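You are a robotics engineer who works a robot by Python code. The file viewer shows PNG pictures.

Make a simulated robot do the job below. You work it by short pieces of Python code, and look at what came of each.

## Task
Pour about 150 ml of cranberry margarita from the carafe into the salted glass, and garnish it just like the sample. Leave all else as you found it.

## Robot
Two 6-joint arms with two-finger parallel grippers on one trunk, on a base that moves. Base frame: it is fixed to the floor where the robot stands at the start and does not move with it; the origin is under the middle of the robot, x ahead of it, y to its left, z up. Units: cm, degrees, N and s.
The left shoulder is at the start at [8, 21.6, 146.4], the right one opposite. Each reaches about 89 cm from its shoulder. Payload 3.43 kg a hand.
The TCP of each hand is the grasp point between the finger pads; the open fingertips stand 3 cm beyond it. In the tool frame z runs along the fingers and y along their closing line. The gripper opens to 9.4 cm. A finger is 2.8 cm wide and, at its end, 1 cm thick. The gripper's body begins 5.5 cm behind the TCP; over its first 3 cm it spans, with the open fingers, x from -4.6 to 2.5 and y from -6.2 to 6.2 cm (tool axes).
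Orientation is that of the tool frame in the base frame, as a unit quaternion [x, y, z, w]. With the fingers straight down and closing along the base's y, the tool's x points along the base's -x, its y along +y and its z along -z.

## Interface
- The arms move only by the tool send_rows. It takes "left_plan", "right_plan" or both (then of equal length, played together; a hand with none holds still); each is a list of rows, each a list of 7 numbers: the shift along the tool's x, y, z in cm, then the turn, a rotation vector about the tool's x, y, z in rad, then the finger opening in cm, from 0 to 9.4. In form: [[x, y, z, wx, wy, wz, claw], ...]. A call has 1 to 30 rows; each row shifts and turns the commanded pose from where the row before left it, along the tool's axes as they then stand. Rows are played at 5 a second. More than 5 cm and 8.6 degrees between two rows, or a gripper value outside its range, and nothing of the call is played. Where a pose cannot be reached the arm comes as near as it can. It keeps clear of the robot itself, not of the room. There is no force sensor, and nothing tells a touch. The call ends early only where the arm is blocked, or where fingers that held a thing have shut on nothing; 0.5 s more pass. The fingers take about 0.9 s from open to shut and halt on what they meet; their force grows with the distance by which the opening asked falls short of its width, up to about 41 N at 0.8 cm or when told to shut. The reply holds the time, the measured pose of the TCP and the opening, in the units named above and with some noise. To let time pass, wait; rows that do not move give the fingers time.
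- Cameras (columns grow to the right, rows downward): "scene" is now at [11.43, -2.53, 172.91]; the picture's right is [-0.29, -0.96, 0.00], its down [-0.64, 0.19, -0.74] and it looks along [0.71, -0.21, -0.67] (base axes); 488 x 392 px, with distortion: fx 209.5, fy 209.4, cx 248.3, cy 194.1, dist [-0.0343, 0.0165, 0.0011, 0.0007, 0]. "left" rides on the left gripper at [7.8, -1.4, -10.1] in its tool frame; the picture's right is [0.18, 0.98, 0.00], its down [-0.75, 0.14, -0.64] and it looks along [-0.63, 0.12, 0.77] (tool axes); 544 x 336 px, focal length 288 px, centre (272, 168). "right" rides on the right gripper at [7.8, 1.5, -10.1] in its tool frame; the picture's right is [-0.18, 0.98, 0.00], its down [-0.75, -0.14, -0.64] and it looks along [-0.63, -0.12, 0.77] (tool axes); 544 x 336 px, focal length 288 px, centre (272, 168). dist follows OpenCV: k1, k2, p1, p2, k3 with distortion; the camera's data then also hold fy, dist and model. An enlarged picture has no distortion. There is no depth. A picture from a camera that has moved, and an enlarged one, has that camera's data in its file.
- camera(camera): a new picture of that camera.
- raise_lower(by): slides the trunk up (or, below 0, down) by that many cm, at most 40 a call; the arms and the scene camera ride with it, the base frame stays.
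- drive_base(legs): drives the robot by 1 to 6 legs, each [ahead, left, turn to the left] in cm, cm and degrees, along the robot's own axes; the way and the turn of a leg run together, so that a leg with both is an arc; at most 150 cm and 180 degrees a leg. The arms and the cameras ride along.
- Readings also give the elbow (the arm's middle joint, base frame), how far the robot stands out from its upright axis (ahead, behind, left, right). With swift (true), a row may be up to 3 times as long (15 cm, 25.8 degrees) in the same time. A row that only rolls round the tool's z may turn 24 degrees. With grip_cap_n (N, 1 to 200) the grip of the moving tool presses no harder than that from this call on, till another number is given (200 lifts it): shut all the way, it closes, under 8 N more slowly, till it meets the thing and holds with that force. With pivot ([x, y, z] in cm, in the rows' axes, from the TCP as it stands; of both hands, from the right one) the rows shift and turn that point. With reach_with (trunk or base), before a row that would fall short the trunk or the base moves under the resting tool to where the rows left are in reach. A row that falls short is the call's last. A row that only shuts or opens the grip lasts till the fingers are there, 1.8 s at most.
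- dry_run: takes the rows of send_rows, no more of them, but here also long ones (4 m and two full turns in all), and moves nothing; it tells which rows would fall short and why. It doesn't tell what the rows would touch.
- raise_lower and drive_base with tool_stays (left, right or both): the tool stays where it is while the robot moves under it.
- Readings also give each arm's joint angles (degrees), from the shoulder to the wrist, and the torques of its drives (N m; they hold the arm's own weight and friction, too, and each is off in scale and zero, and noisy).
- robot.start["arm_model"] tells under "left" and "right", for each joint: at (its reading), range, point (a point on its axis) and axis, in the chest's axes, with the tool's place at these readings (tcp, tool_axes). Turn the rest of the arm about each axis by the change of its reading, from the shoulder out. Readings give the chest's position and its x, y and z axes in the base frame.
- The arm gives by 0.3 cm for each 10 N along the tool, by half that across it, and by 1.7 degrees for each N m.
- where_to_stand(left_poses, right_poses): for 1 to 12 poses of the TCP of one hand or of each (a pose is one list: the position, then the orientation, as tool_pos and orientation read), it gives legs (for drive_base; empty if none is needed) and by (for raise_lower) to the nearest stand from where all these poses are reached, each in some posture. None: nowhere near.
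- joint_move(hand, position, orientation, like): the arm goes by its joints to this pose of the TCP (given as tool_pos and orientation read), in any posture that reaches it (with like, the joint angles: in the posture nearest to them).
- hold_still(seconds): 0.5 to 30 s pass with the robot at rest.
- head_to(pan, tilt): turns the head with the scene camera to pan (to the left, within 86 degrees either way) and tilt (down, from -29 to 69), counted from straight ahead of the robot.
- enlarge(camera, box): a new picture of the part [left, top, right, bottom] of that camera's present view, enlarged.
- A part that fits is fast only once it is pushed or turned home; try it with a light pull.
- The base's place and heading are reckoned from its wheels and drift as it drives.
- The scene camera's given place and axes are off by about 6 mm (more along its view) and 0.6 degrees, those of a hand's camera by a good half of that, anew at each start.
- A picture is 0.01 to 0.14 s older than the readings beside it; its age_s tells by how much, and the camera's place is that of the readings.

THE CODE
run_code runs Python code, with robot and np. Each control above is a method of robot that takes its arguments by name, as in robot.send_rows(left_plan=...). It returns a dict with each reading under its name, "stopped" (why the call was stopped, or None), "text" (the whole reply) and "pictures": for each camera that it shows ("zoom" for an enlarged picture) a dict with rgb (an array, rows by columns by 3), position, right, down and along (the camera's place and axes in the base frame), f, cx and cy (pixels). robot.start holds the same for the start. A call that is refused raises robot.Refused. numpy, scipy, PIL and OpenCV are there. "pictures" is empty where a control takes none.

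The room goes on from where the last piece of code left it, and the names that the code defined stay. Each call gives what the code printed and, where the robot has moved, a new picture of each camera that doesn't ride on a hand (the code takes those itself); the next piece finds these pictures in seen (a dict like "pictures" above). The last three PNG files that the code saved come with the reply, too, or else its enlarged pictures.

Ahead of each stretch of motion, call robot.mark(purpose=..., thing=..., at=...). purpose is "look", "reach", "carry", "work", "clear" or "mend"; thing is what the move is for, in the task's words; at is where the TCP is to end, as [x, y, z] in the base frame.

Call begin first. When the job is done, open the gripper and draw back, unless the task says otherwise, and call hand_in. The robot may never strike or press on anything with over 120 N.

Request:
begin()

```text
The code runs in /workdir/runs/start0.
time_s: 0.0
left_tool_pos: [50.53, 25.61, 101.46]
left_orientation: [0.0, 1.0, 0.0, 0.001]
left_gripper_width: 9.41
left_joint angles: [5.4, 14.0, 0.0, 100.7, 0.0, -114.7, -5.4]
left_joint torques: [0.13, 9.39, -0.02, 9.79, 0.03, 0.11, 0.12]
left_elbow: [20.21, 22.39, 111.72]
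right_tool_pos: [43.21, -16.1, 100.07]
right_orientation: [0.0, 1.0, 0.0, 0.001]
right_gripper_width: 9.4
right_joint angles: [-8.9, 2.4, 0.0, 112.9, 0.0, -115.2, 8.9]
right_joint torques: [-0.07, 8.82, -0.28, 6.44, 0.02, -0.01, -0.03]
right_elbow: [13.18, -20.86, 110.57]
trunk travel left (down, up): [-79.6, 4.4]
robot x, y, heading: [0.24, 0.05, 0.2]
stands out: [55.2, 33.2, 31.8, 30.4]
chest position: [-0.07, -0.11, 146.45]
chest axes: [[1.0, 0.0, -0.0002], [0.0, 1.0, 0.0], [0.0002, 0.0, 1.0]]
head pan, tilt: [-16.8, 42.3]
at 0 s; pictures: scene
```

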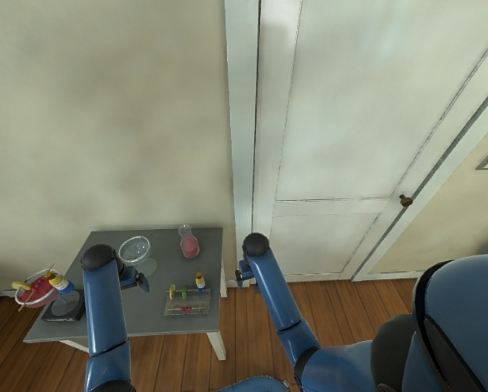

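```python
from PIL import Image
import json
print(robot.start.keys())
print(robot.start['arm_model'])
r=robot.enlarge(camera='scene',box=[0,200,240,380])
Image.fromarray(r['pictures']['zoom']['rgb']).save('a.png')
print({k:v for k,v in r['pictures']['zoom'].items() if k!='rgb'}, r['pictures']['zoom']['rgb'].shape)
for c in ['left','right']:
    r=robot.camera(camera=c)
    Image.fromarray(r['pictures'][c]['rgb']).save(c+'.png')
```

```text
dict_keys(['stopped', 'text', 'time_s', 'left_tool_pos', 'left_orientation', 'left_gripper_width', 'left_joint angles', 'left_joint torques', 'left_elbow', 'right_tool_pos', 'right_orientation', 'right_gripper_width', 'right_joint angles', 'right_joint torques', 'right_elbow', 'trunk travel left (down, up)', 'robot x, y, heading', 'stands out', 'chest position', 'chest axes', 'head pan, tilt', 'pictures', 'arm_model'])
{'left': {'at': [5.42, 13.98, 0.0, 100.69, 0.0, -114.66, -5.42], 'range': [[-107.0, 107.0], [-66.0, 124.0], [0.0, 0.0], [2.0, 147.0], [-164.0, 164.0], [-115.0, 115.0], [-172.0, 172.0]], 'point': [[7.97, 21.56, 10.21], [7.97, 21.56, 0.02], [10.59, 21.81, -10.53], [20.27, 22.73, -34.25], [31.0, 23.74, -33.37], [50.53, 25.6, -24.36], [50.53, 25.6, -31.36]], 'axis': [[-0.0002, 0.0, 1.0], [0.0945, -0.9955, 0.0], [0.0, 0.0, 0.0], [0.0945, -0.9955, 0.0], [-0.9046, -0.0858, -0.4174], [0.0945, -0.9955, 0.0], [-0.0002, -0.0001, 1.0]], 'slides': [False, False, False, False, False, False, False], 'tcp': [50.54, 25.6, -44.86], 'tool_axes': [[-1.0, 0.0, -0.0002], [0.0, 1.0, 0.0001], [0.0002, 0.0001, -1.0]]}, 'right': {'at': [-8.86, 2.45, 0.0, 112.88, 0.01, -115.16, 8.9], 'range': [[-107.0, 107.0], [-66.0, 124.0], [0.0, 0.0], [2.0, 147.0], [-164.0, 164.0], [-115.0, 115.0], [-172.0, 172.0]], 'point': [[7.97, -21.57, 10.21], [7.97, -21.57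, 0.02], [8.43, -21.49, -10.84], [13.16, -20.76, -36.03], [23.8, -19.1, -35.03], [43.08, -16.09, -25.78], [43.1, -16.09, -32.78]], 'axis': [[0.0002, 0.0, -1.0], [0.154, -0.9881, 0.0], [0.0, 0.0, 0.0], [0.154, -0.9881, 0.0], [0.893, 0.1392, 0.428], [0.1541, -0.9881, -0.0001], [0.003, 0.0006, -1.0]], 'slides': [False, False, False, False, False, False, False], 'tcp': [43.14, -16.08, -46.28], 'tool_axes': [[-1.0, 0.0007, -0.003], [0.0006, 1.0, 0.0006], [0.003, 0.0006, -1.0]]}}
{'position': array([ 11.43,  -2.53, 172.91]), 'right': array([-2.889e-01, -9.574e-01,  1.000e-04]), 'down': array([-0.6442,  0.1943, -0.7397]), 'along': array([ 0.7082, -0.2138, -0.6729]), 'f': 418.3, 'cx': 504.4, 'cy': 1.7, 'age_s': 0.035} (392, 488, 3)
at 0 s; pictures: a.png, left.png, right.png
```

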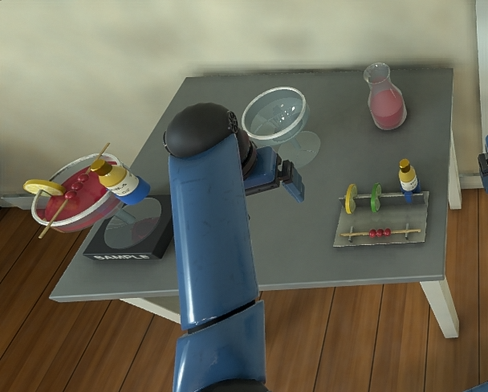

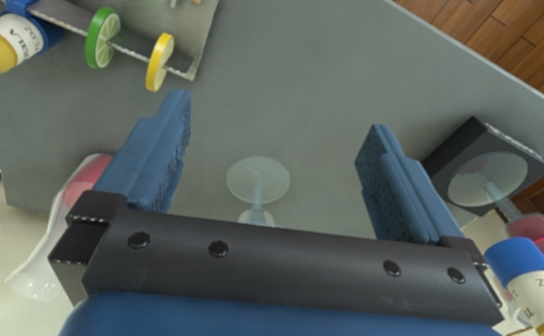

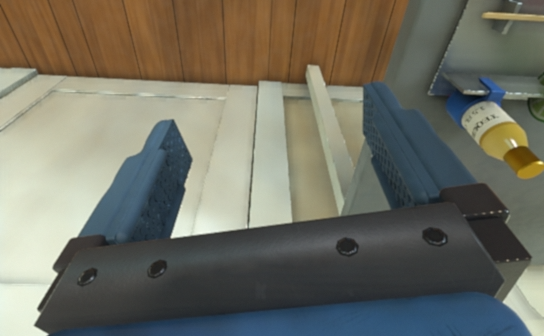

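```python
import cv2
Z={}
def zoom(name,cam,box,sc=2):
    r=robot.enlarge(camera=cam,box=box)
    p=r['pictures']['zoom'];Z[name]=p
    im=Image.fromarray(p['rgb']);im=im.resize((im.width*sc,im.height*sc),Image.LANCZOS);im.save(name+'.png')
    print(name,{k:v for k,v in p.items() if k!='rgb'},p['rgb'].shape)
    return p
zoom('s_sample','scene',[0,255,95,331])
zoom('s_tray','scene',[150,260,225,320])
zoom('s_glass','scene',[110,212,210,292])
```

```text
s_sample {'position': array([ 11.43,  -2.53, 172.91]), 'right': array([-2.889e-01, -9.574e-01,  1.000e-04]), 'down': array([-0.6442,  0.1943, -0.7397]), 'along': array([ 0.7082, -0.2138, -0.6729]), 'f': 1056.3, 'cx': 1272.5, 'cy': -310.0, 'age_s': 0.035} (392, 488, 3)
s_tray {'position': array([ 11.43,  -2.53, 172.91]), 'right': array([-2.889e-01, -9.574e-01,  1.000e-04]), 'down': array([-0.6442,  0.1943, -0.7397]), 'along': array([ 0.7082, -0.2138, -0.6729]), 'f': 1333.3, 'cx': 635.8, 'cy': -420.5, 'age_s': 0.035} (392, 488, 3)
s_glass {'position': array([ 11.43,  -2.53, 172.91]), 'right': array([-2.889e-01, -9.574e-01,  1.000e-04]), 'down': array([-0.6442,  0.1943, -0.7397]), 'along': array([ 0.7082, -0.2138, -0.6729]), 'f': 1000.6, 'cx': 671.2, 'cy': -84.2, 'age_s': 0.035} (392, 488, 3)
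at 0 s; pictures: s_sample.png, s_tray.png, s_glass.png
```

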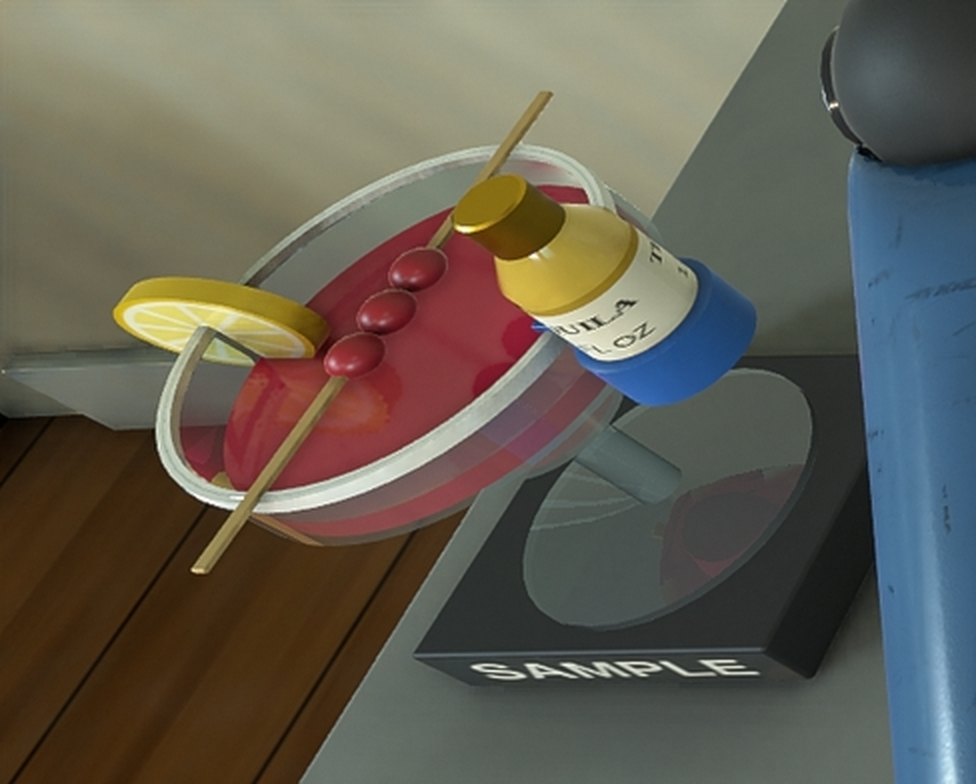

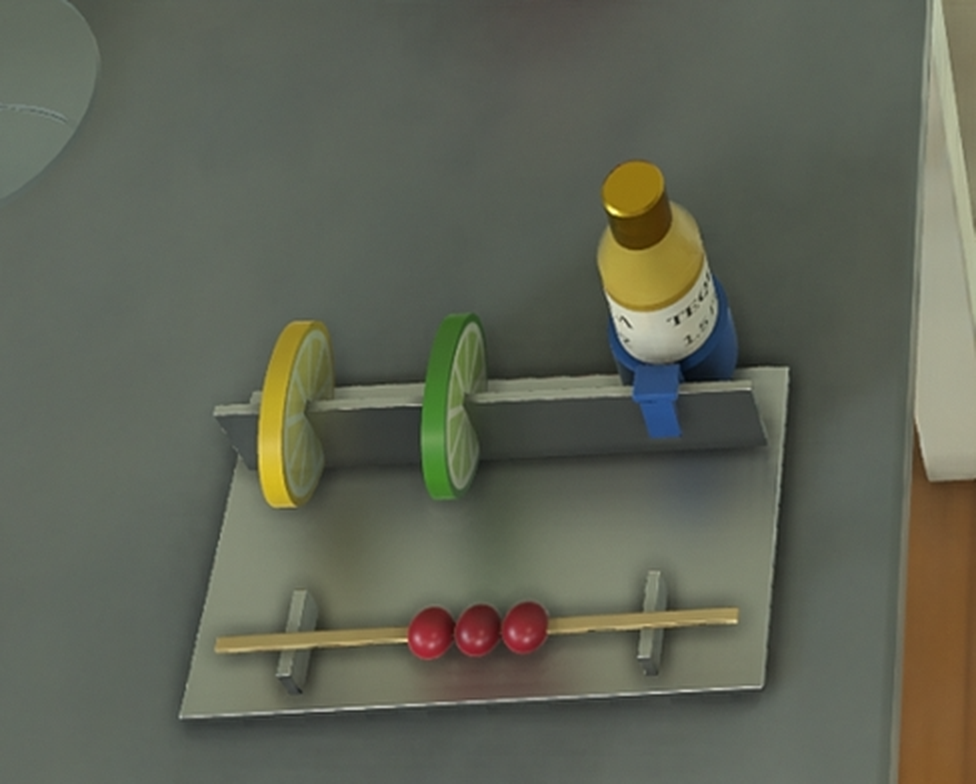

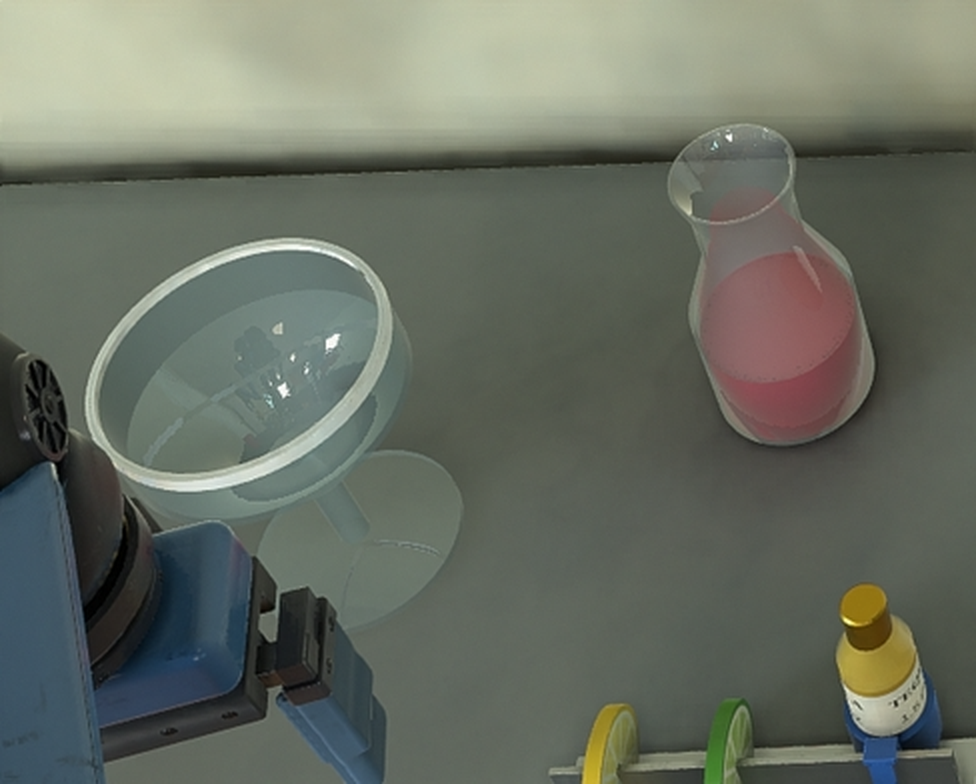

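```python
P={}
def snap(name,cam,sc=2):
    r=robot.camera(camera=cam);p=r['pictures'][cam];Z[name]=p
    im=Image.fromarray(p['rgb']);im=im.resize((im.width*sc,im.height*sc),Image.LANCZOS);im.save(name+'.png')
    print(name,{k:v for k,v in p.items() if k!='rgb'},p['rgb'].shape)
    return p
snap('L0','left');snap('R0','right');snap('S0','scene')
```

```text
L0 {'position': array([ 42.98,  24.24, 111.67]), 'right': array([-0.1848,  0.9828, -0.0021]), 'down': array([0.7533, 0.143 , 0.642 ]), 'along': array([ 0.6312,  0.117 , -0.7667]), 'f': 288.0, 'cx': 272.0, 'cy': 168.0, 'age_s': 0.015} (336, 544, 3)
R0 {'position': array([ 35.47, -14.61, 110.06]), 'right': array([0.1835, 0.983 , 0.0015]), 'down': array([ 0.7521, -0.1415,  0.6437]), 'along': array([ 0.6329, -0.117 , -0.7653]), 'f': 288.0, 'cx': 272.0, 'cy': 168.0, 'age_s': 0.017} (336, 544, 3)
S0 {'position': array([ 11.43,  -2.53, 172.91]), 'right': array([-2.889e-01, -9.574e-01,  1.000e-04]), 'down': array([-0.6442,  0.1943, -0.7397]), 'along': array([ 0.7082, -0.2138, -0.6729]), 'f': 209.5, 'cx': 248.3, 'cy': 194.1, 'fy': 209.4, 'dist': array([-0.0343,  0.0165,  0.0011,  0.0007,  0.    ]), 'model': 'radial', 'age_s': 0.035} (392, 488, 3)
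at 0 s; pictures: L0.png, R0.png, S0.png
```

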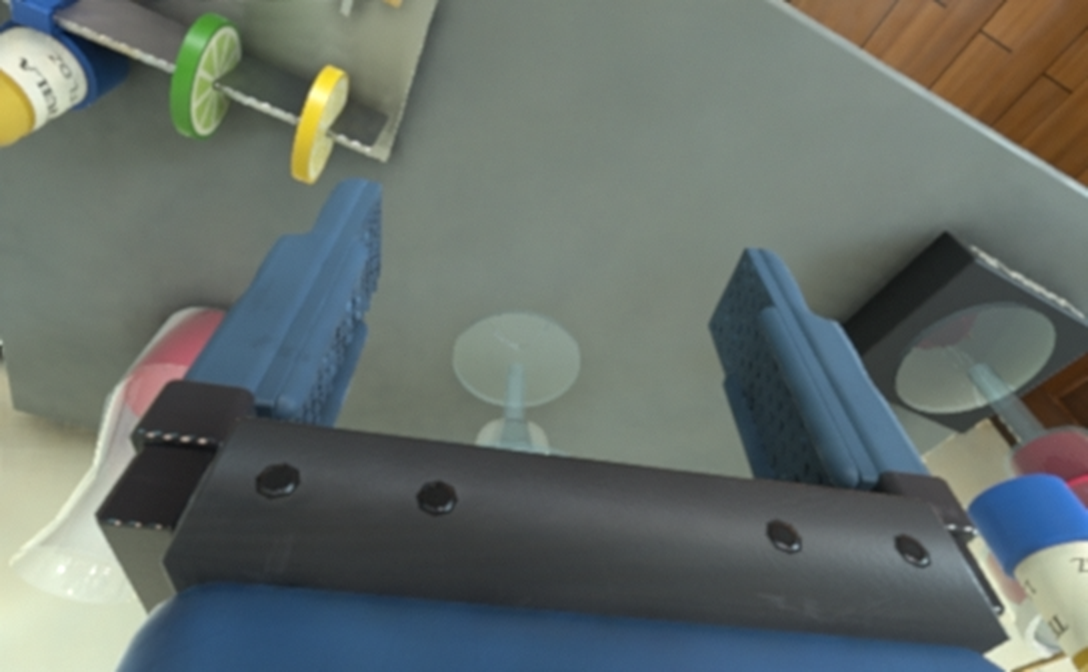

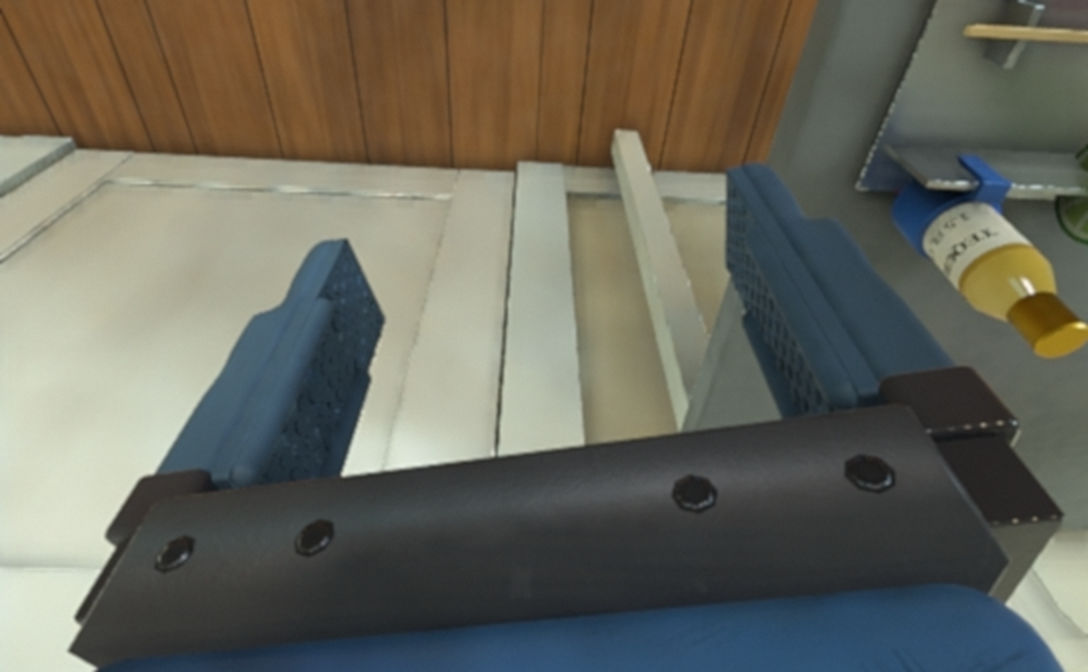

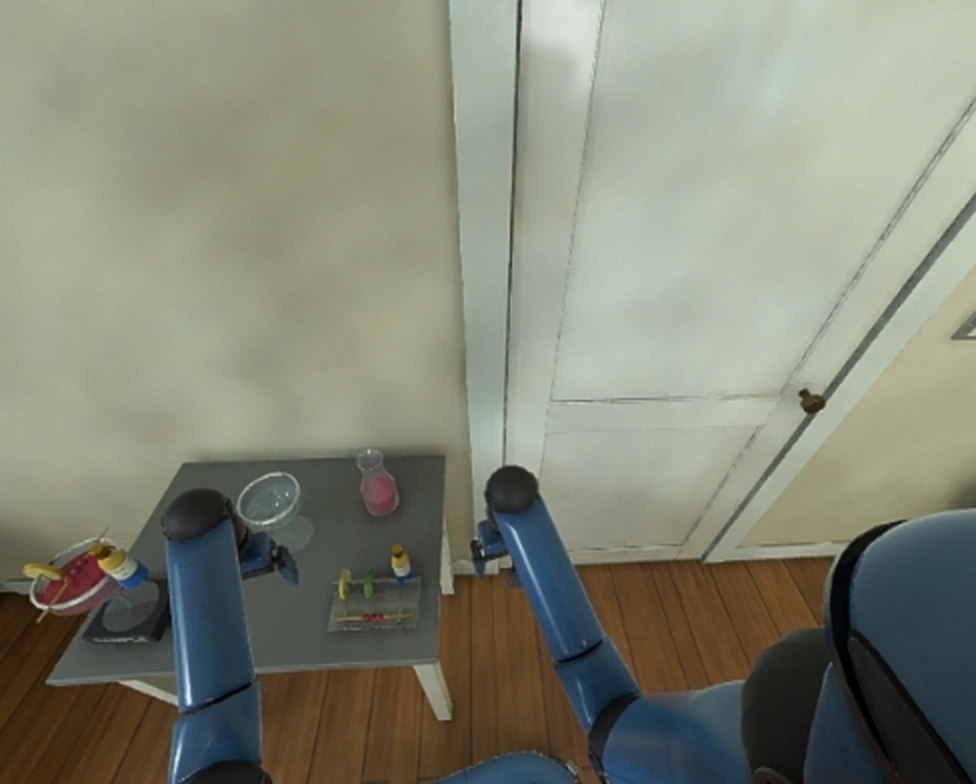

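```python
np.set_printoptions(precision=2,suppress=True)
def ray(name,u,v,sc=2):
    p=Z[name] if isinstance(name,str) else name
    u=(u+0.5)/sc-0.5;v=(v+0.5)/sc-0.5
    if 'dist' in p:
        K=np.array([[p['f'],0,p['cx']],[0,p['fy'],p['cy']],[0,0,1]])
        x,y=cv2.undistortPoints(np.array([[[u,v]]],float),K,np.array(p['dist']))[0,0]
    else:
        x=(u-p['cx'])/p['f'];y=(v-p['cy'])/p['f']
    d=np.array(p['along'])+x*np.array(p['right'])+y*np.array(p['down'])
    return np.array(p['position'],float),d/np.linalg.norm(d)
def tri(*obs):
    A=np.zeros((3,3));b=np.zeros(3);R=[ray(*o) for o in obs]
    for o,d in R:
        M=np.eye(3)-np.outer(d,d);A+=M;b+=M@o
    X=np.linalg.solve(A,b)
    return X,np.array([np.linalg.norm(np.cross(X-o,d)) for o,d in R])
def onz(name,u,v,z,sc=2):
    o,d=ray(name,u,v,sc);return o+d*(z-o[2])/d[2]
def proj(name,X,sc=2):
    p=Z[name] if isinstance(name,str) else name
    X=np.atleast_2d(X)-np.array(p['position'])
    w=X@np.array(p['along']);x=X@np.array(p['right'])/w;y=X@np.array(p['down'])/w
    fy=p.get('fy',p['f'])
    if 'dist' in p:
        k1,k2,p1,p2,k3=p['dist'];r2=x*x+y*y;g=1+k1*r2+k2*r2*r2
        x,y=x*g+2*p1*x*y+p2*(r2+2*x*x),y*g+p1*(r2+2*y*y)+2*p2*x*y
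    u=x*p['f']+p['cx'];v=y*fy+p['cy']
    return np.stack([(u+.5)*sc-.5,(v+.5)*sc-.5],-1)
print('glass foot',tri(('s_glass',358,538),('L0',517,359)))
print('cap top',tri(('s_tray',633,188),('R0',1062,340)))
print('tray corner far right',tri(('s_tray',789,368),('R0',858,188)))
print('rail top right',tri(('s_tray',750,385),('R0',928,185)))
print('rail top left',tri(('s_tray',216,411),('L0',381,154)))
print('skewer right end',tri(('s_tray',737,616),('R0',966,32)))
print('sample foot',tri(('s_sample',668,497),('L0',975,358)))
print('sample block corner',tri(('s_sample',765,650),('L0',972,250)))
print('sample block corner bottom',tri(('s_sample',812,677),('L0',948,232)))
print('table corner far right',tri(('S0',445,455),('L0',14,408)))
```

```text
glass foot (array([70.24, 27.92, 82.98]), array([1.22, 1.22]))
cap top (array([56.82,  5.41, 90.17]), array([0.28, 0.28]))
tray corner far right (array([56.04,  2.19, 75.62]), array([0.56, 0.56]))
rail top right (array([53.39,  3.28, 81.02]), array([0.52, 0.52]))
rail top left (array([54.58, 18.97, 87.4 ]), array([0.42, 0.42]))
skewer right end (array([46.74,  4.75, 78.89]), array([0.8, 0.8]))
sample foot (array([67.43, 64.08, 77.11]), array([0.21, 0.21]))
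sample block corner (array([59.31, 58.35, 76.46]), array([0.77, 0.77]))
sample block corner bottom (array([59.08, 57.79, 74.03]), array([0.55, 0.55]))
table corner far right (array([ 84.46, -10.29,  81.28]), array([1.19, 1.19]))
at 0 s; pictures: none, as the robot has not moved
```

```python
robot.mark(purpose='look',thing='glass, carafe, garnishes and sample',at=[50.5,25.6,101.5])
st=robot.head_to(pan=28,tilt=55)
print(st['text'])
snap('S1','scene')
```

```text
time_s: 1.5
left_tool_pos: [50.53, 25.61, 101.46]
left_orientation: [0.0, 1.0, 0.0, 0.001]
left_gripper_width: 9.41
left_joint angles: [5.4, 14.0, 0.0, 100.7, 0.0, -114.7, -5.4]
left_joint torques: [-0.06, 9.32, 0.04, 9.83, 0.04, 0.11, 0.14]
left_elbow: [20.21, 22.39, 111.72]
right_tool_pos: [43.21, -16.1, 100.07]
right_orientation: [0.0, 1.0, 0.0, 0.002]
right_gripper_width: 9.4
right_joint angles: [-8.9, 2.4, 0.0, 112.9, 0.0, -115.2, 8.9]
right_joint torques: [-0.25, 8.85, 0.03, 6.24, 0.06, 0.02, 0.01]
right_elbow: [13.18, -20.86, 110.57]
trunk travel left (down, up): [-79.6, 4.4]
robot x, y, heading: [0.24, 0.05, 0.2]
stands out: [55.2, 33.2, 31.8, 30.4]
chest position: [-0.07, -0.11, 146.45]
chest axes: [[1.0, 0.0, -0.0002], [0.0, 1.0, 0.0], [0.0002, 0.0, 1.0]]
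head pan, tilt: [28.0, 55.0]
S1 {'position': array([  9.69,   3.54, 171.08]), 'right': array([ 0.47, -0.88, -0.  ]), 'down': array([-0.72, -0.38, -0.57]), 'along': array([ 0.51,  0.27, -0.82]), 'f': 209.5, 'cx': 248.3, 'cy': 194.1, 'fy': 209.4, 'dist': array([-0.03,  0.02,  0.  ,  0.  ,  0.  ]), 'model': 'radial', 'age_s': 0.028} (392, 488, 3)
at 2 s; pictures: scene, S1.png
```

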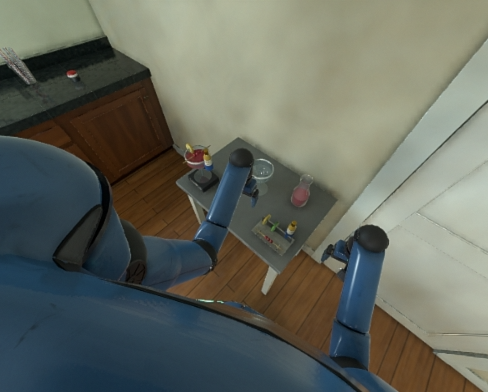

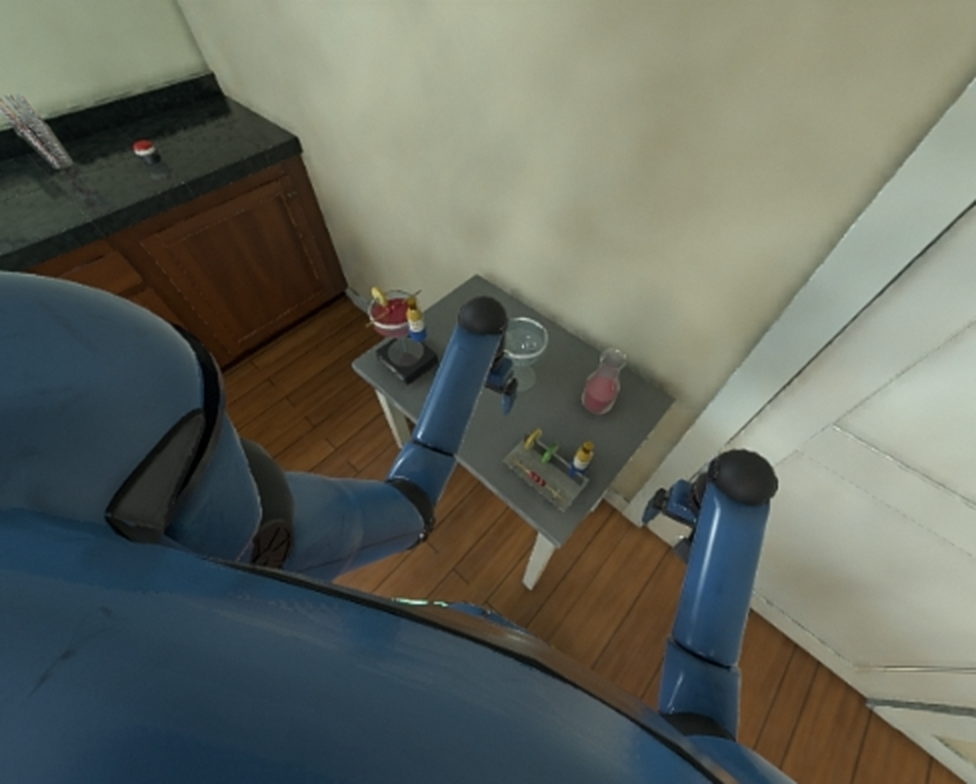

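```python
zoom('s1_sample','scene',[160,135,240,199])
zoom('s1_tray','scene',[235,202,315,266])
zoom('s1_glass','scene',[243,150,323,214])
```

```text
s1_sample {'position': array([  9.69,   3.54, 171.08]), 'right': array([ 0.47, -0.88, -0.  ]), 'down': array([-0.72, -0.38, -0.57]), 'along': array([ 0.51,  0.27, -0.82]), 'f': 1264.4, 'cx': 537.8, 'cy': 361.0, 'age_s': 0.028} (392, 488, 3)
s1_tray {'position': array([  9.69,   3.54, 171.08]), 'right': array([ 0.47, -0.88, -0.  ]), 'down': array([-0.72, -0.38, -0.57]), 'along': array([ 0.51,  0.27, -0.82]), 'f': 1271.0, 'cx': 81.0, 'cy': -47.2, 'age_s': 0.028} (392, 488, 3)
s1_glass {'position': array([  9.69,   3.54, 171.08]), 'right': array([ 0.47, -0.88, -0.  ]), 'down': array([-0.72, -0.38, -0.57]), 'along': array([ 0.51,  0.27, -0.82]), 'f': 1271.0, 'cx': 32.3, 'cy': 269.8, 'age_s': 0.028} (392, 488, 3)
at 2 s; pictures: s1_sample.png, s1_tray.png, s1_glass.png
```

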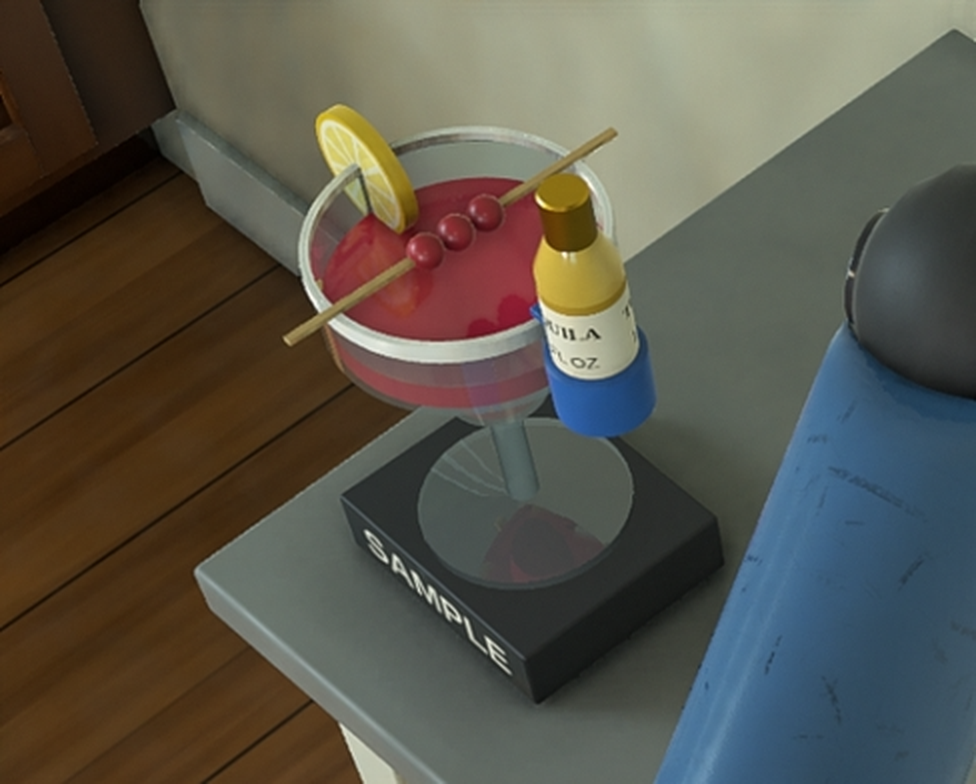

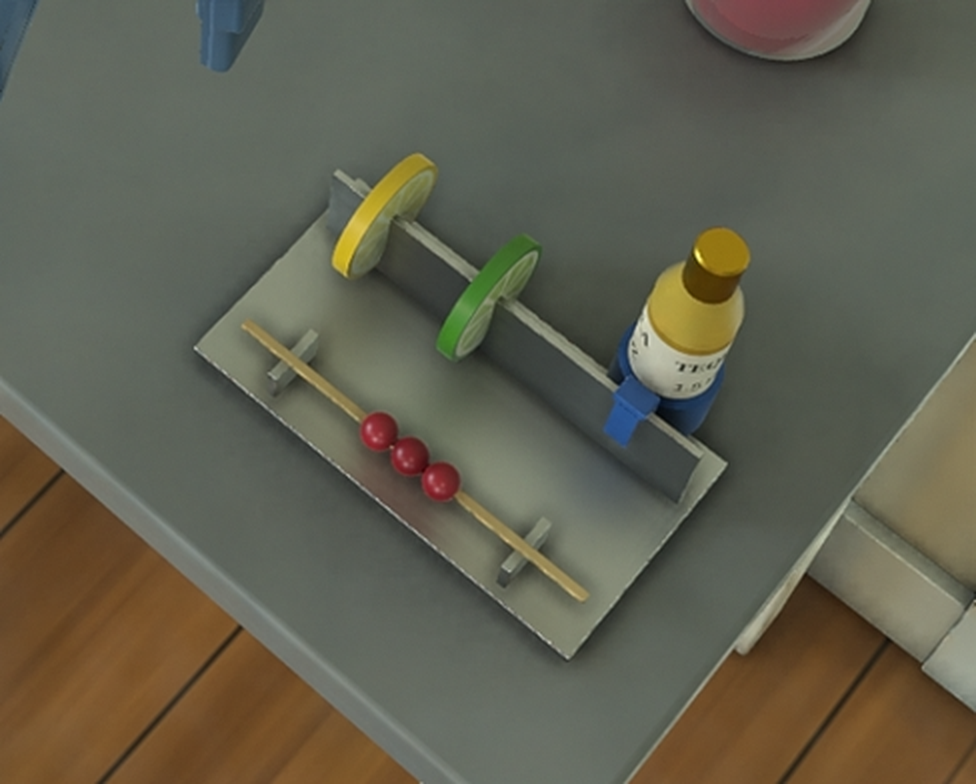

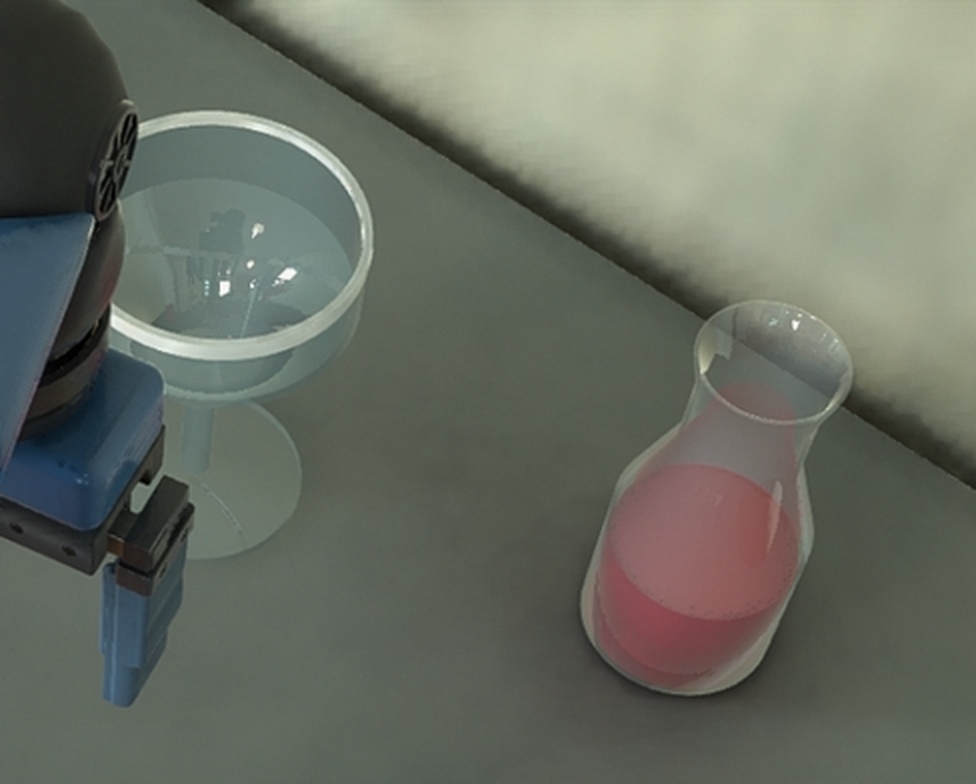

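```python
zoom('s1_table','scene',[160,128,350,280])
zoom('l0_tray','left',[0,0,220,136])
zoom('r0_bottle','right',[380,70,544,190])
```

```text
s1_table {'position': array([  9.69,   3.54, 171.08]), 'right': array([ 0.47, -0.88, -0.  ]), 'down': array([-0.72, -0.38, -0.57]), 'along': array([ 0.51,  0.27, -0.82]), 'f': 532.9, 'cx': 226.9, 'cy': 170.5, 'age_s': 0.028} (392, 488, 3)
l0_tray {'position': array([ 42.98,  24.24, 111.67]), 'right': array([-0.18,  0.98, -0.  ]), 'down': array([0.75, 0.14, 0.64]), 'along': array([ 0.63,  0.12, -0.77]), 'f': 711.5, 'cx': 672.0, 'cy': 415.1, 'age_s': 0.041} (336, 544, 3)
r0_bottle {'position': array([ 35.47, -14.62, 110.06]), 'right': array([0.18, 0.98, 0.  ]), 'down': array([ 0.75, -0.14,  0.64]), 'along': array([ 0.63, -0.12, -0.77]), 'f': 806.3, 'cx': -217.6, 'cy': 274.4, 'age_s': 0.043} (336, 544, 3)
at 2 s; pictures: s1_table.png, l0_tray.png, r0_bottle.png
```

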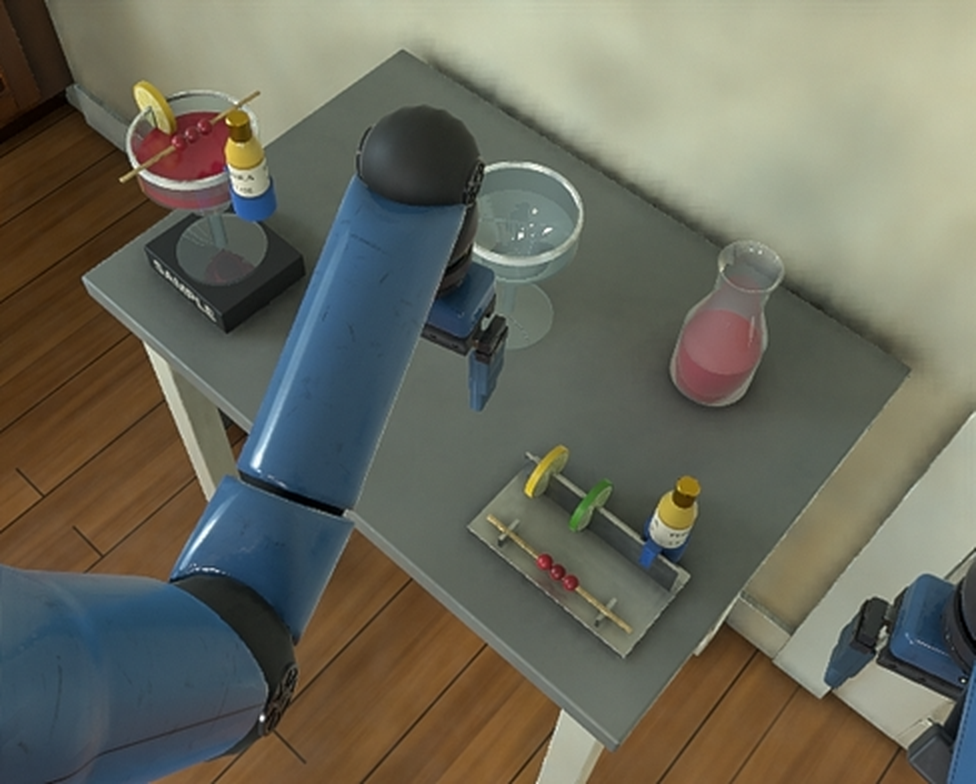

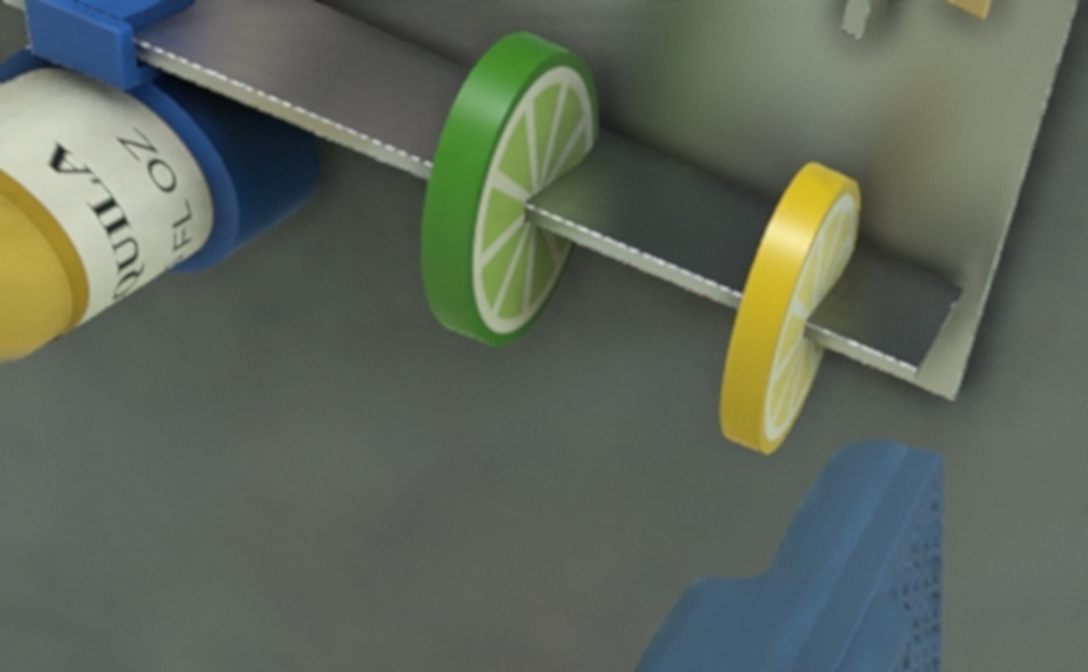

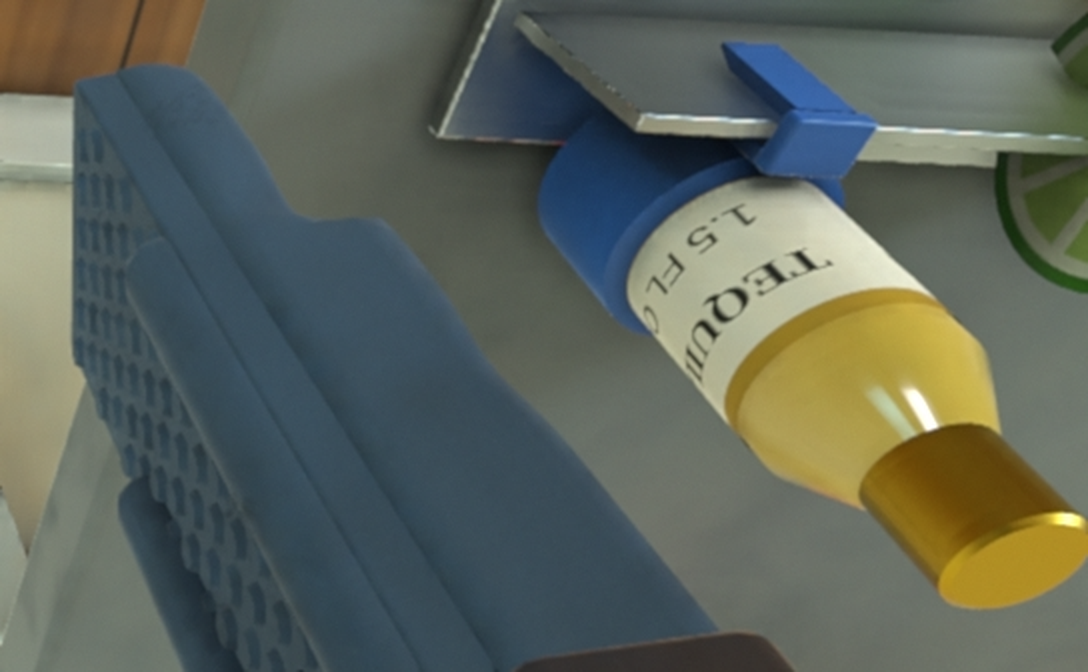

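```python
from scipy.spatial.transform import Rotation as Rot, Slerp
from scipy.optimize import least_squares
CAL={'scene':np.zeros(6),'left':np.zeros(6),'right':np.zeros(6)}
def camof(name): return {'s':'scene','l':'left','r':'right'}[name[0].lower()]
def campose(name,cal=None):
    p=Z[name];c=(cal or CAL)[camof(name)]
    R=np.stack([p['right'],p['down'],p['along']],1).astype(float)
    return np.array(p['position'])+R@c[:3],R@Rot.from_rotvec(np.radians(c[3:])).as_matrix()
def ray(name,u,v,sc=2,cal=None):
    p=Z[name];o,R=campose(name,cal);u=(u+.5)/sc;v=(v+.5)/sc
    if 'dist' in p:
        K=np.array([[p['f'],0,p['cx']],[0,p['fy'],p['cy']],[0,0,1]])
        x,y=cv2.undistortPoints(np.array([[[u,v]]],float),K,np.array(p['dist']))[0,0]
    else:
        x=(u-p['cx'])/p['f'];y=(v-p['cy'])/p['f']
    d=R@np.array([x,y,1]);return o,d/np.linalg.norm(d)
def proj(name,X,sc=2,cal=None):
    p=Z[name];o,R=campose(name,cal)
    Y=(np.atleast_2d(X)-o)@R;x=Y[:,0]/Y[:,2];y=Y[:,1]/Y[:,2];fy=p.get('fy',p['f'])
    if 'dist' in p:
        k1,k2,p1,p2,k3=p['dist'];r2=x*x+y*y;g=1+k1*r2+k2*r2*r2
        x,y=x*g+2*p1*x*y+p2*(r2+2*x*x),y*g+p1*(r2+2*y*y)+2*p2*x*y
    return np.stack([(x*p['f']+p['cx'])*sc-.5,(y*fy+p['cy'])*sc-.5],-1)
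OBS={
'tray_fr':[('s_tray',789,368),('s1_tray',727,463),('r0_bottle',437,135)],
'tray_nr':[('s_tray',763,687),('s1_tray',568,658)],
'tray_nl':[('s_tray',180,717),('s1_tray',194,348)],
'tray_fl':[('s_tray',252,392),('s1_tray',358,178),('l0_tray',955,399)],
'rail_r':[('s_tray',751,385),('s1_tray',701,453),('r0_bottle',640,123)],
'rail_l':[('s_tray',216,411),('s1_tray',336,173),('l0_tray',916,378)],
'cap':[('s_tray',633,188),('s1_tray',721,251),('r0_bottle',1018,566)],
'rail_br':[('s_tray',767,443),('s1_tray',681,501),('r0_bottle',522,14)],
'sk_r':[('s_tray',737,616),('s1_tray',586,597),('R0',966,32)],
'sk_l':[('s_tray',217,645),('s1_tray',244,325)],
'blk_t':[('s_sample',765,650),('s1_sample',526,657),('L0',972,250)],
'blk_b':[('s_sample',812,677),('s1_sample',536,704),('L0',948,232)],
'blk_tl':[('s_sample',414,656),('s1_sample',341,497)],
'gfoot':[('s_glass',358,536),('s1_glass',197,466),('L0',517,361)],
'ssk_a':[('s_sample',200,571),('s1_sample',287,341)],
'ssk_b':[('s_sample',546,94),('s1_sample',615,132)],
'scap':[('s_sample',490,203),('s1_sample',562,192)],
}
SAMEZ=[('tray_fr','tray_nr',0),('tray_fr','tray_nl',0),('tray_fr','tray_fl',0),('tray_fr','rail_br',0),('rail_r','rail_l',0),('sk_r','sk_l',0),('blk_t','blk_tl',0),('tray_fr','blk_b',0.3),('gfoot','blk_b',0.5),('ssk_a','ssk_b',0)]
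PT={}
def BA(extra=None):
    keys=list(OBS);cams=['scene','left','right']
    x0=np.concatenate([CAL[c] for c in cams]+[PT.get(k,onz(*OBS[k][0],80)) for k in keys])
    def un(x): return {c:x[6*i:6*i+6] for i,c in enumerate(cams)},{k:x[18+3*i:21+3*i] for i,k in enumerate(keys)}
    def f(x):
        cal,pt=un(x);r=[]
        for c in cams:
            s=np.array([.4,.4,.7,.45,.45,.45])*(1 if c=='scene' else .6);r+=list(cal[c]/s)
        for k in keys:
            for n,u,v in OBS[k]: r+=list((proj(n,pt[k],cal=cal)[0]-[u,v])/2.0)
        for a,b,d in SAMEZ: r.append((pt[a][2]-pt[b][2]-d)/(0.03 if d==0 else 0.2))
        if extra: r+=list(extra(cal,pt))
        return np.array(r)
    s=least_squares(f,x0,loss='soft_l1',f_scale=2);cal,pt=un(s.x);CAL.update(cal);PT.update(pt)
    sd=np.sqrt(np.diag(np.linalg.pinv(s.jac.T@s.jac)));_,ps=un(sd)
    print('cost',s.cost,CAL)
    for k in keys: print(k,pt[k],'sd',ps[k],'res',np.array([np.linalg.norm(proj(n,pt[k])[0]-[u,v]) for n,u,v in OBS[k]]))
BA()
zt=PT['blk_b'][2]
for u,v in [(82,277),(402,50),(910,371),(612,746)]: print(onz('s1_table',u,v,zt))
```

```text
cost 17.584719516047834 {'scene': array([ 0.41, -0.1 ,  0.02, -0.55,  0.89, -0.05]), 'left': array([ 0.08, -0.15, -0.19, -0.07, -0.05,  0.15]), 'right': array([ 0.14,  0.09,  0.19, -0.18,  0.1 , -0.01])}
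tray_fr [53.3   0.2  79.84] sd [0.28 0.17 0.42] res [1.11 1.74 1.25]
tray_nr [43.59  2.75 79.84] sd [0.24 0.15 0.42] res [0.52 0.68]
tray_nl [48.12 20.31 79.84] sd [0.28 0.22 0.42] res [0.91 1.26]
tray_fl [57.82 17.82 79.84] sd [0.33 0.22 0.42] res [0.78 0.14 0.54]
rail_r [51.08  1.37 84.33] sd [0.26 0.17 0.38] res [0.71 0.78 0.18]
rail_l [55.36 17.97 84.33] sd [0.3  0.22 0.38] res [0.86 1.93 1.47]
cap [54.63  3.52 92.29] sd [0.28 0.18 0.34] res [0.68 1.47 0.37]
rail_br [50.99  1.36 79.85] sd [0.27 0.17 0.42] res [0.21 3.3  1.2 ]
sk_r [45.33  3.07 81.46] sd [0.25 0.16 0.42] res [0.82 0.66 0.77]
sk_l [49.24 18.76 81.46] sd [0.29 0.21 0.42] res [1.71 2.35]
blk_t [56.22 52.85 82.16] sd [0.43 0.49 0.6 ] res [0.58 3.43 4.68]
blk_b [55.92 52.51 79.55] sd [0.38 0.4  0.44] res [1.26 1.61 4.57]
blk_tl [59.87 65.37 82.16] sd [0.47 0.57 0.6 ] res [0.49 0.71]
gfoot [72.02 27.67 80.03] sd [0.45 0.3  0.47] res [1.36 2.39 3.13]
ssk_a [55.26 59.49 99.72] sd [0.86 1.1  1.35] res [0.4  0.73]
ssk_b [70.73 54.95 99.72] sd [1.12 1.02 1.35] res [0.54 0.79]
scap [ 61.1   49.66 106.9 ] sd [1.08 1.07 1.4 ] res [0.41 0.45]
[54.69 70.39 79.55]
[103.05  57.79  79.55]
[ 84.89 -12.05  79.55]
[36.27  0.76 79.55]
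at 2 s; pictures: none, as the robot has not moved
```

```python
def circ(c,r,z,n=72):
    a=np.linspace(0,2*np.pi,n+1);return np.stack([c[0]+r*np.cos(a),c[1]+r*np.sin(a),np.full(n+1,z)],1)
def fitc(obs,z):
    X=np.array([onz(n,u,v,z) for n,u,v in obs])[:,:2]
    s=least_squares(lambda p:np.linalg.norm(X-p[:2],axis=1)-p[2],[*X.mean(0),3]);return s.x,np.abs(s.fun).max()
def pts(n,L): return [(n,u,v) for u,v in L]
def overlay(name,curves,out=None,crop=None,up=1):
    im=cv2.resize(Z[name]['rgb'],None,fx=2*up,fy=2*up,interpolation=cv2.INTER_CUBIC).copy()
    cols=[(0,255,0),(255,255,0),(0,255,255),(255,0,255),(255,128,0),(255,255,255)]
    for i,c in enumerate(curves):
        for u,v in proj(name,c,sc=2*up):
            if abs(u)<5000 and abs(v)<5000: cv2.circle(im,(int(round(u)),int(round(v))),1,cols[i%6],-1)
    if crop: im=im[crop[1]*up:crop[3]*up,crop[0]*up:crop[2]*up]
    Image.fromarray(im).save(out or 'ov_'+name+'.png')
rim=pts('s_glass',[(86,410),(105,355),(160,287),(230,248),(290,238),(350,252),(385,290),(393,325)])+pts('s1_glass',[(140,123),(215,111),(290,127),(350,175),(373,240)])
for z in [94,95,96,97,98]: print('rim',z,fitc(rim,z))
foot=pts('s_glass',[(400,450),(445,465),(463,505),(445,565),(400,608),(259,556),(275,520)])+pts('s1_glass',[(302,475),(280,420),(280,530),(220,557)])
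print('foot',fitc(foot,79.8))
cr=pts('s_glass',[(668,183),(690,143),(745,124),(785,138),(796,165),(775,203),(720,225),(680,213)])+pts('s1_glass',[(694,355),(715,315),(765,299),(825,317),(854,368),(835,410),(785,426),(725,408)])
for z in [92,93,94,95,96]: print('carafe rim',z,fitc(cr,z))
cb=pts('s_glass',[(735,427),(780,446),(830,433),(865,398),(875,365)])+pts('s1_glass',[(581,600),(595,650),(640,685),(690,696),(740,683),(765,660)])
print('carafe base',fitc(cb,79.8))
cl=pts('s_glass',[(701,330),(722,280),(790,252),(838,270),(854,305),(830,355),(765,381),(718,366)])+pts('s1_glass',[(607,535),(635,482),(695,464),(765,488),(797,548),(770,602),(715,619),(640,595)])
for z in [84,85,86,87]: print('carafe liquid',z,fitc(cl,z))
srim=pts('s1_sample',[(299,250),(318,197),(400,143),(480,126),(560,145),(605,190),(617,230)])+pts('s_sample',[(156,430),(175,365),(300,225),(420,165),(520,145),(580,160),(612,205)])
for z in [97,98,99,100]: print('sample rim',z,fitc(srim,z))
sf=pts('s1_sample',[(418,510),(450,450),(550,418),(610,440),(633,490),(600,552),(520,583),(445,562)])
print('sample foot',fitc(sf,82.5))
```

```text
rim 94 (array([73.67, 28.42,  6.3 ]), np.float64(0.2023907475178799))
rim 95 (array([72.87, 28.05,  6.21]), np.float64(0.21150936438897627))
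rim 96 (array([72.07, 27.67,  6.13]), np.float64(0.22073308094367405))
rim 97 (array([71.27, 27.29,  6.05]), np.float64(0.23006549914483276))
rim 98 (array([70.47, 26.92,  5.96]), np.float64(0.2395102182362061))
foot (array([72.04, 27.59,  4.74]), np.float64(0.06680914609090571))
carafe rim 92 (array([79.32,  6.61,  3.18]), np.float64(0.3527129064880197))
carafe rim 93 (array([78.47,  6.52,  3.13]), np.float64(0.31616121981080036))
carafe rim 94 (array([77.61,  6.44,  3.09]), np.float64(0.27957098975554295))
carafe rim 95 (array([76.75,  6.36,  3.05]), np.float64(0.24294844705530094))
carafe rim 96 (array([75.9 ,  6.28,  3.01]), np.float64(0.20630073163739748))
carafe base (array([74.88,  6.13,  4.06]), np.float64(0.08311036133280236))
carafe liquid 84 (array([75.94,  6.31,  3.91]), np.float64(0.1588610800524708))
carafe liquid 85 (array([75.2 ,  6.24,  3.87]), np.float64(0.18486964144515117))
carafe liquid 86 (array([74.46,  6.17,  3.82]), np.float64(0.210908204639201))
carafe liquid 87 (array([73.72,  6.09,  3.78]), np.float64(0.2369732624998928))
sample rim 97 (array([64.87, 59.21,  6.38]), np.float64(0.19073377457743224))
sample rim 98 (array([64.14, 58.42,  6.3 ]), np.float64(0.17486081148940436))
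sample rim 99 (array([63.41, 57.63,  6.22]), np.float64(0.16718352957857174))
sample rim 100 (array([62.68, 56.84,  6.15]), np.float64(0.15980477453874276))
sample foot (array([63.55, 57.73,  4.8 ]), np.float64(0.06808981397246772))
at 2 s; pictures: none, as the robot has not moved
```

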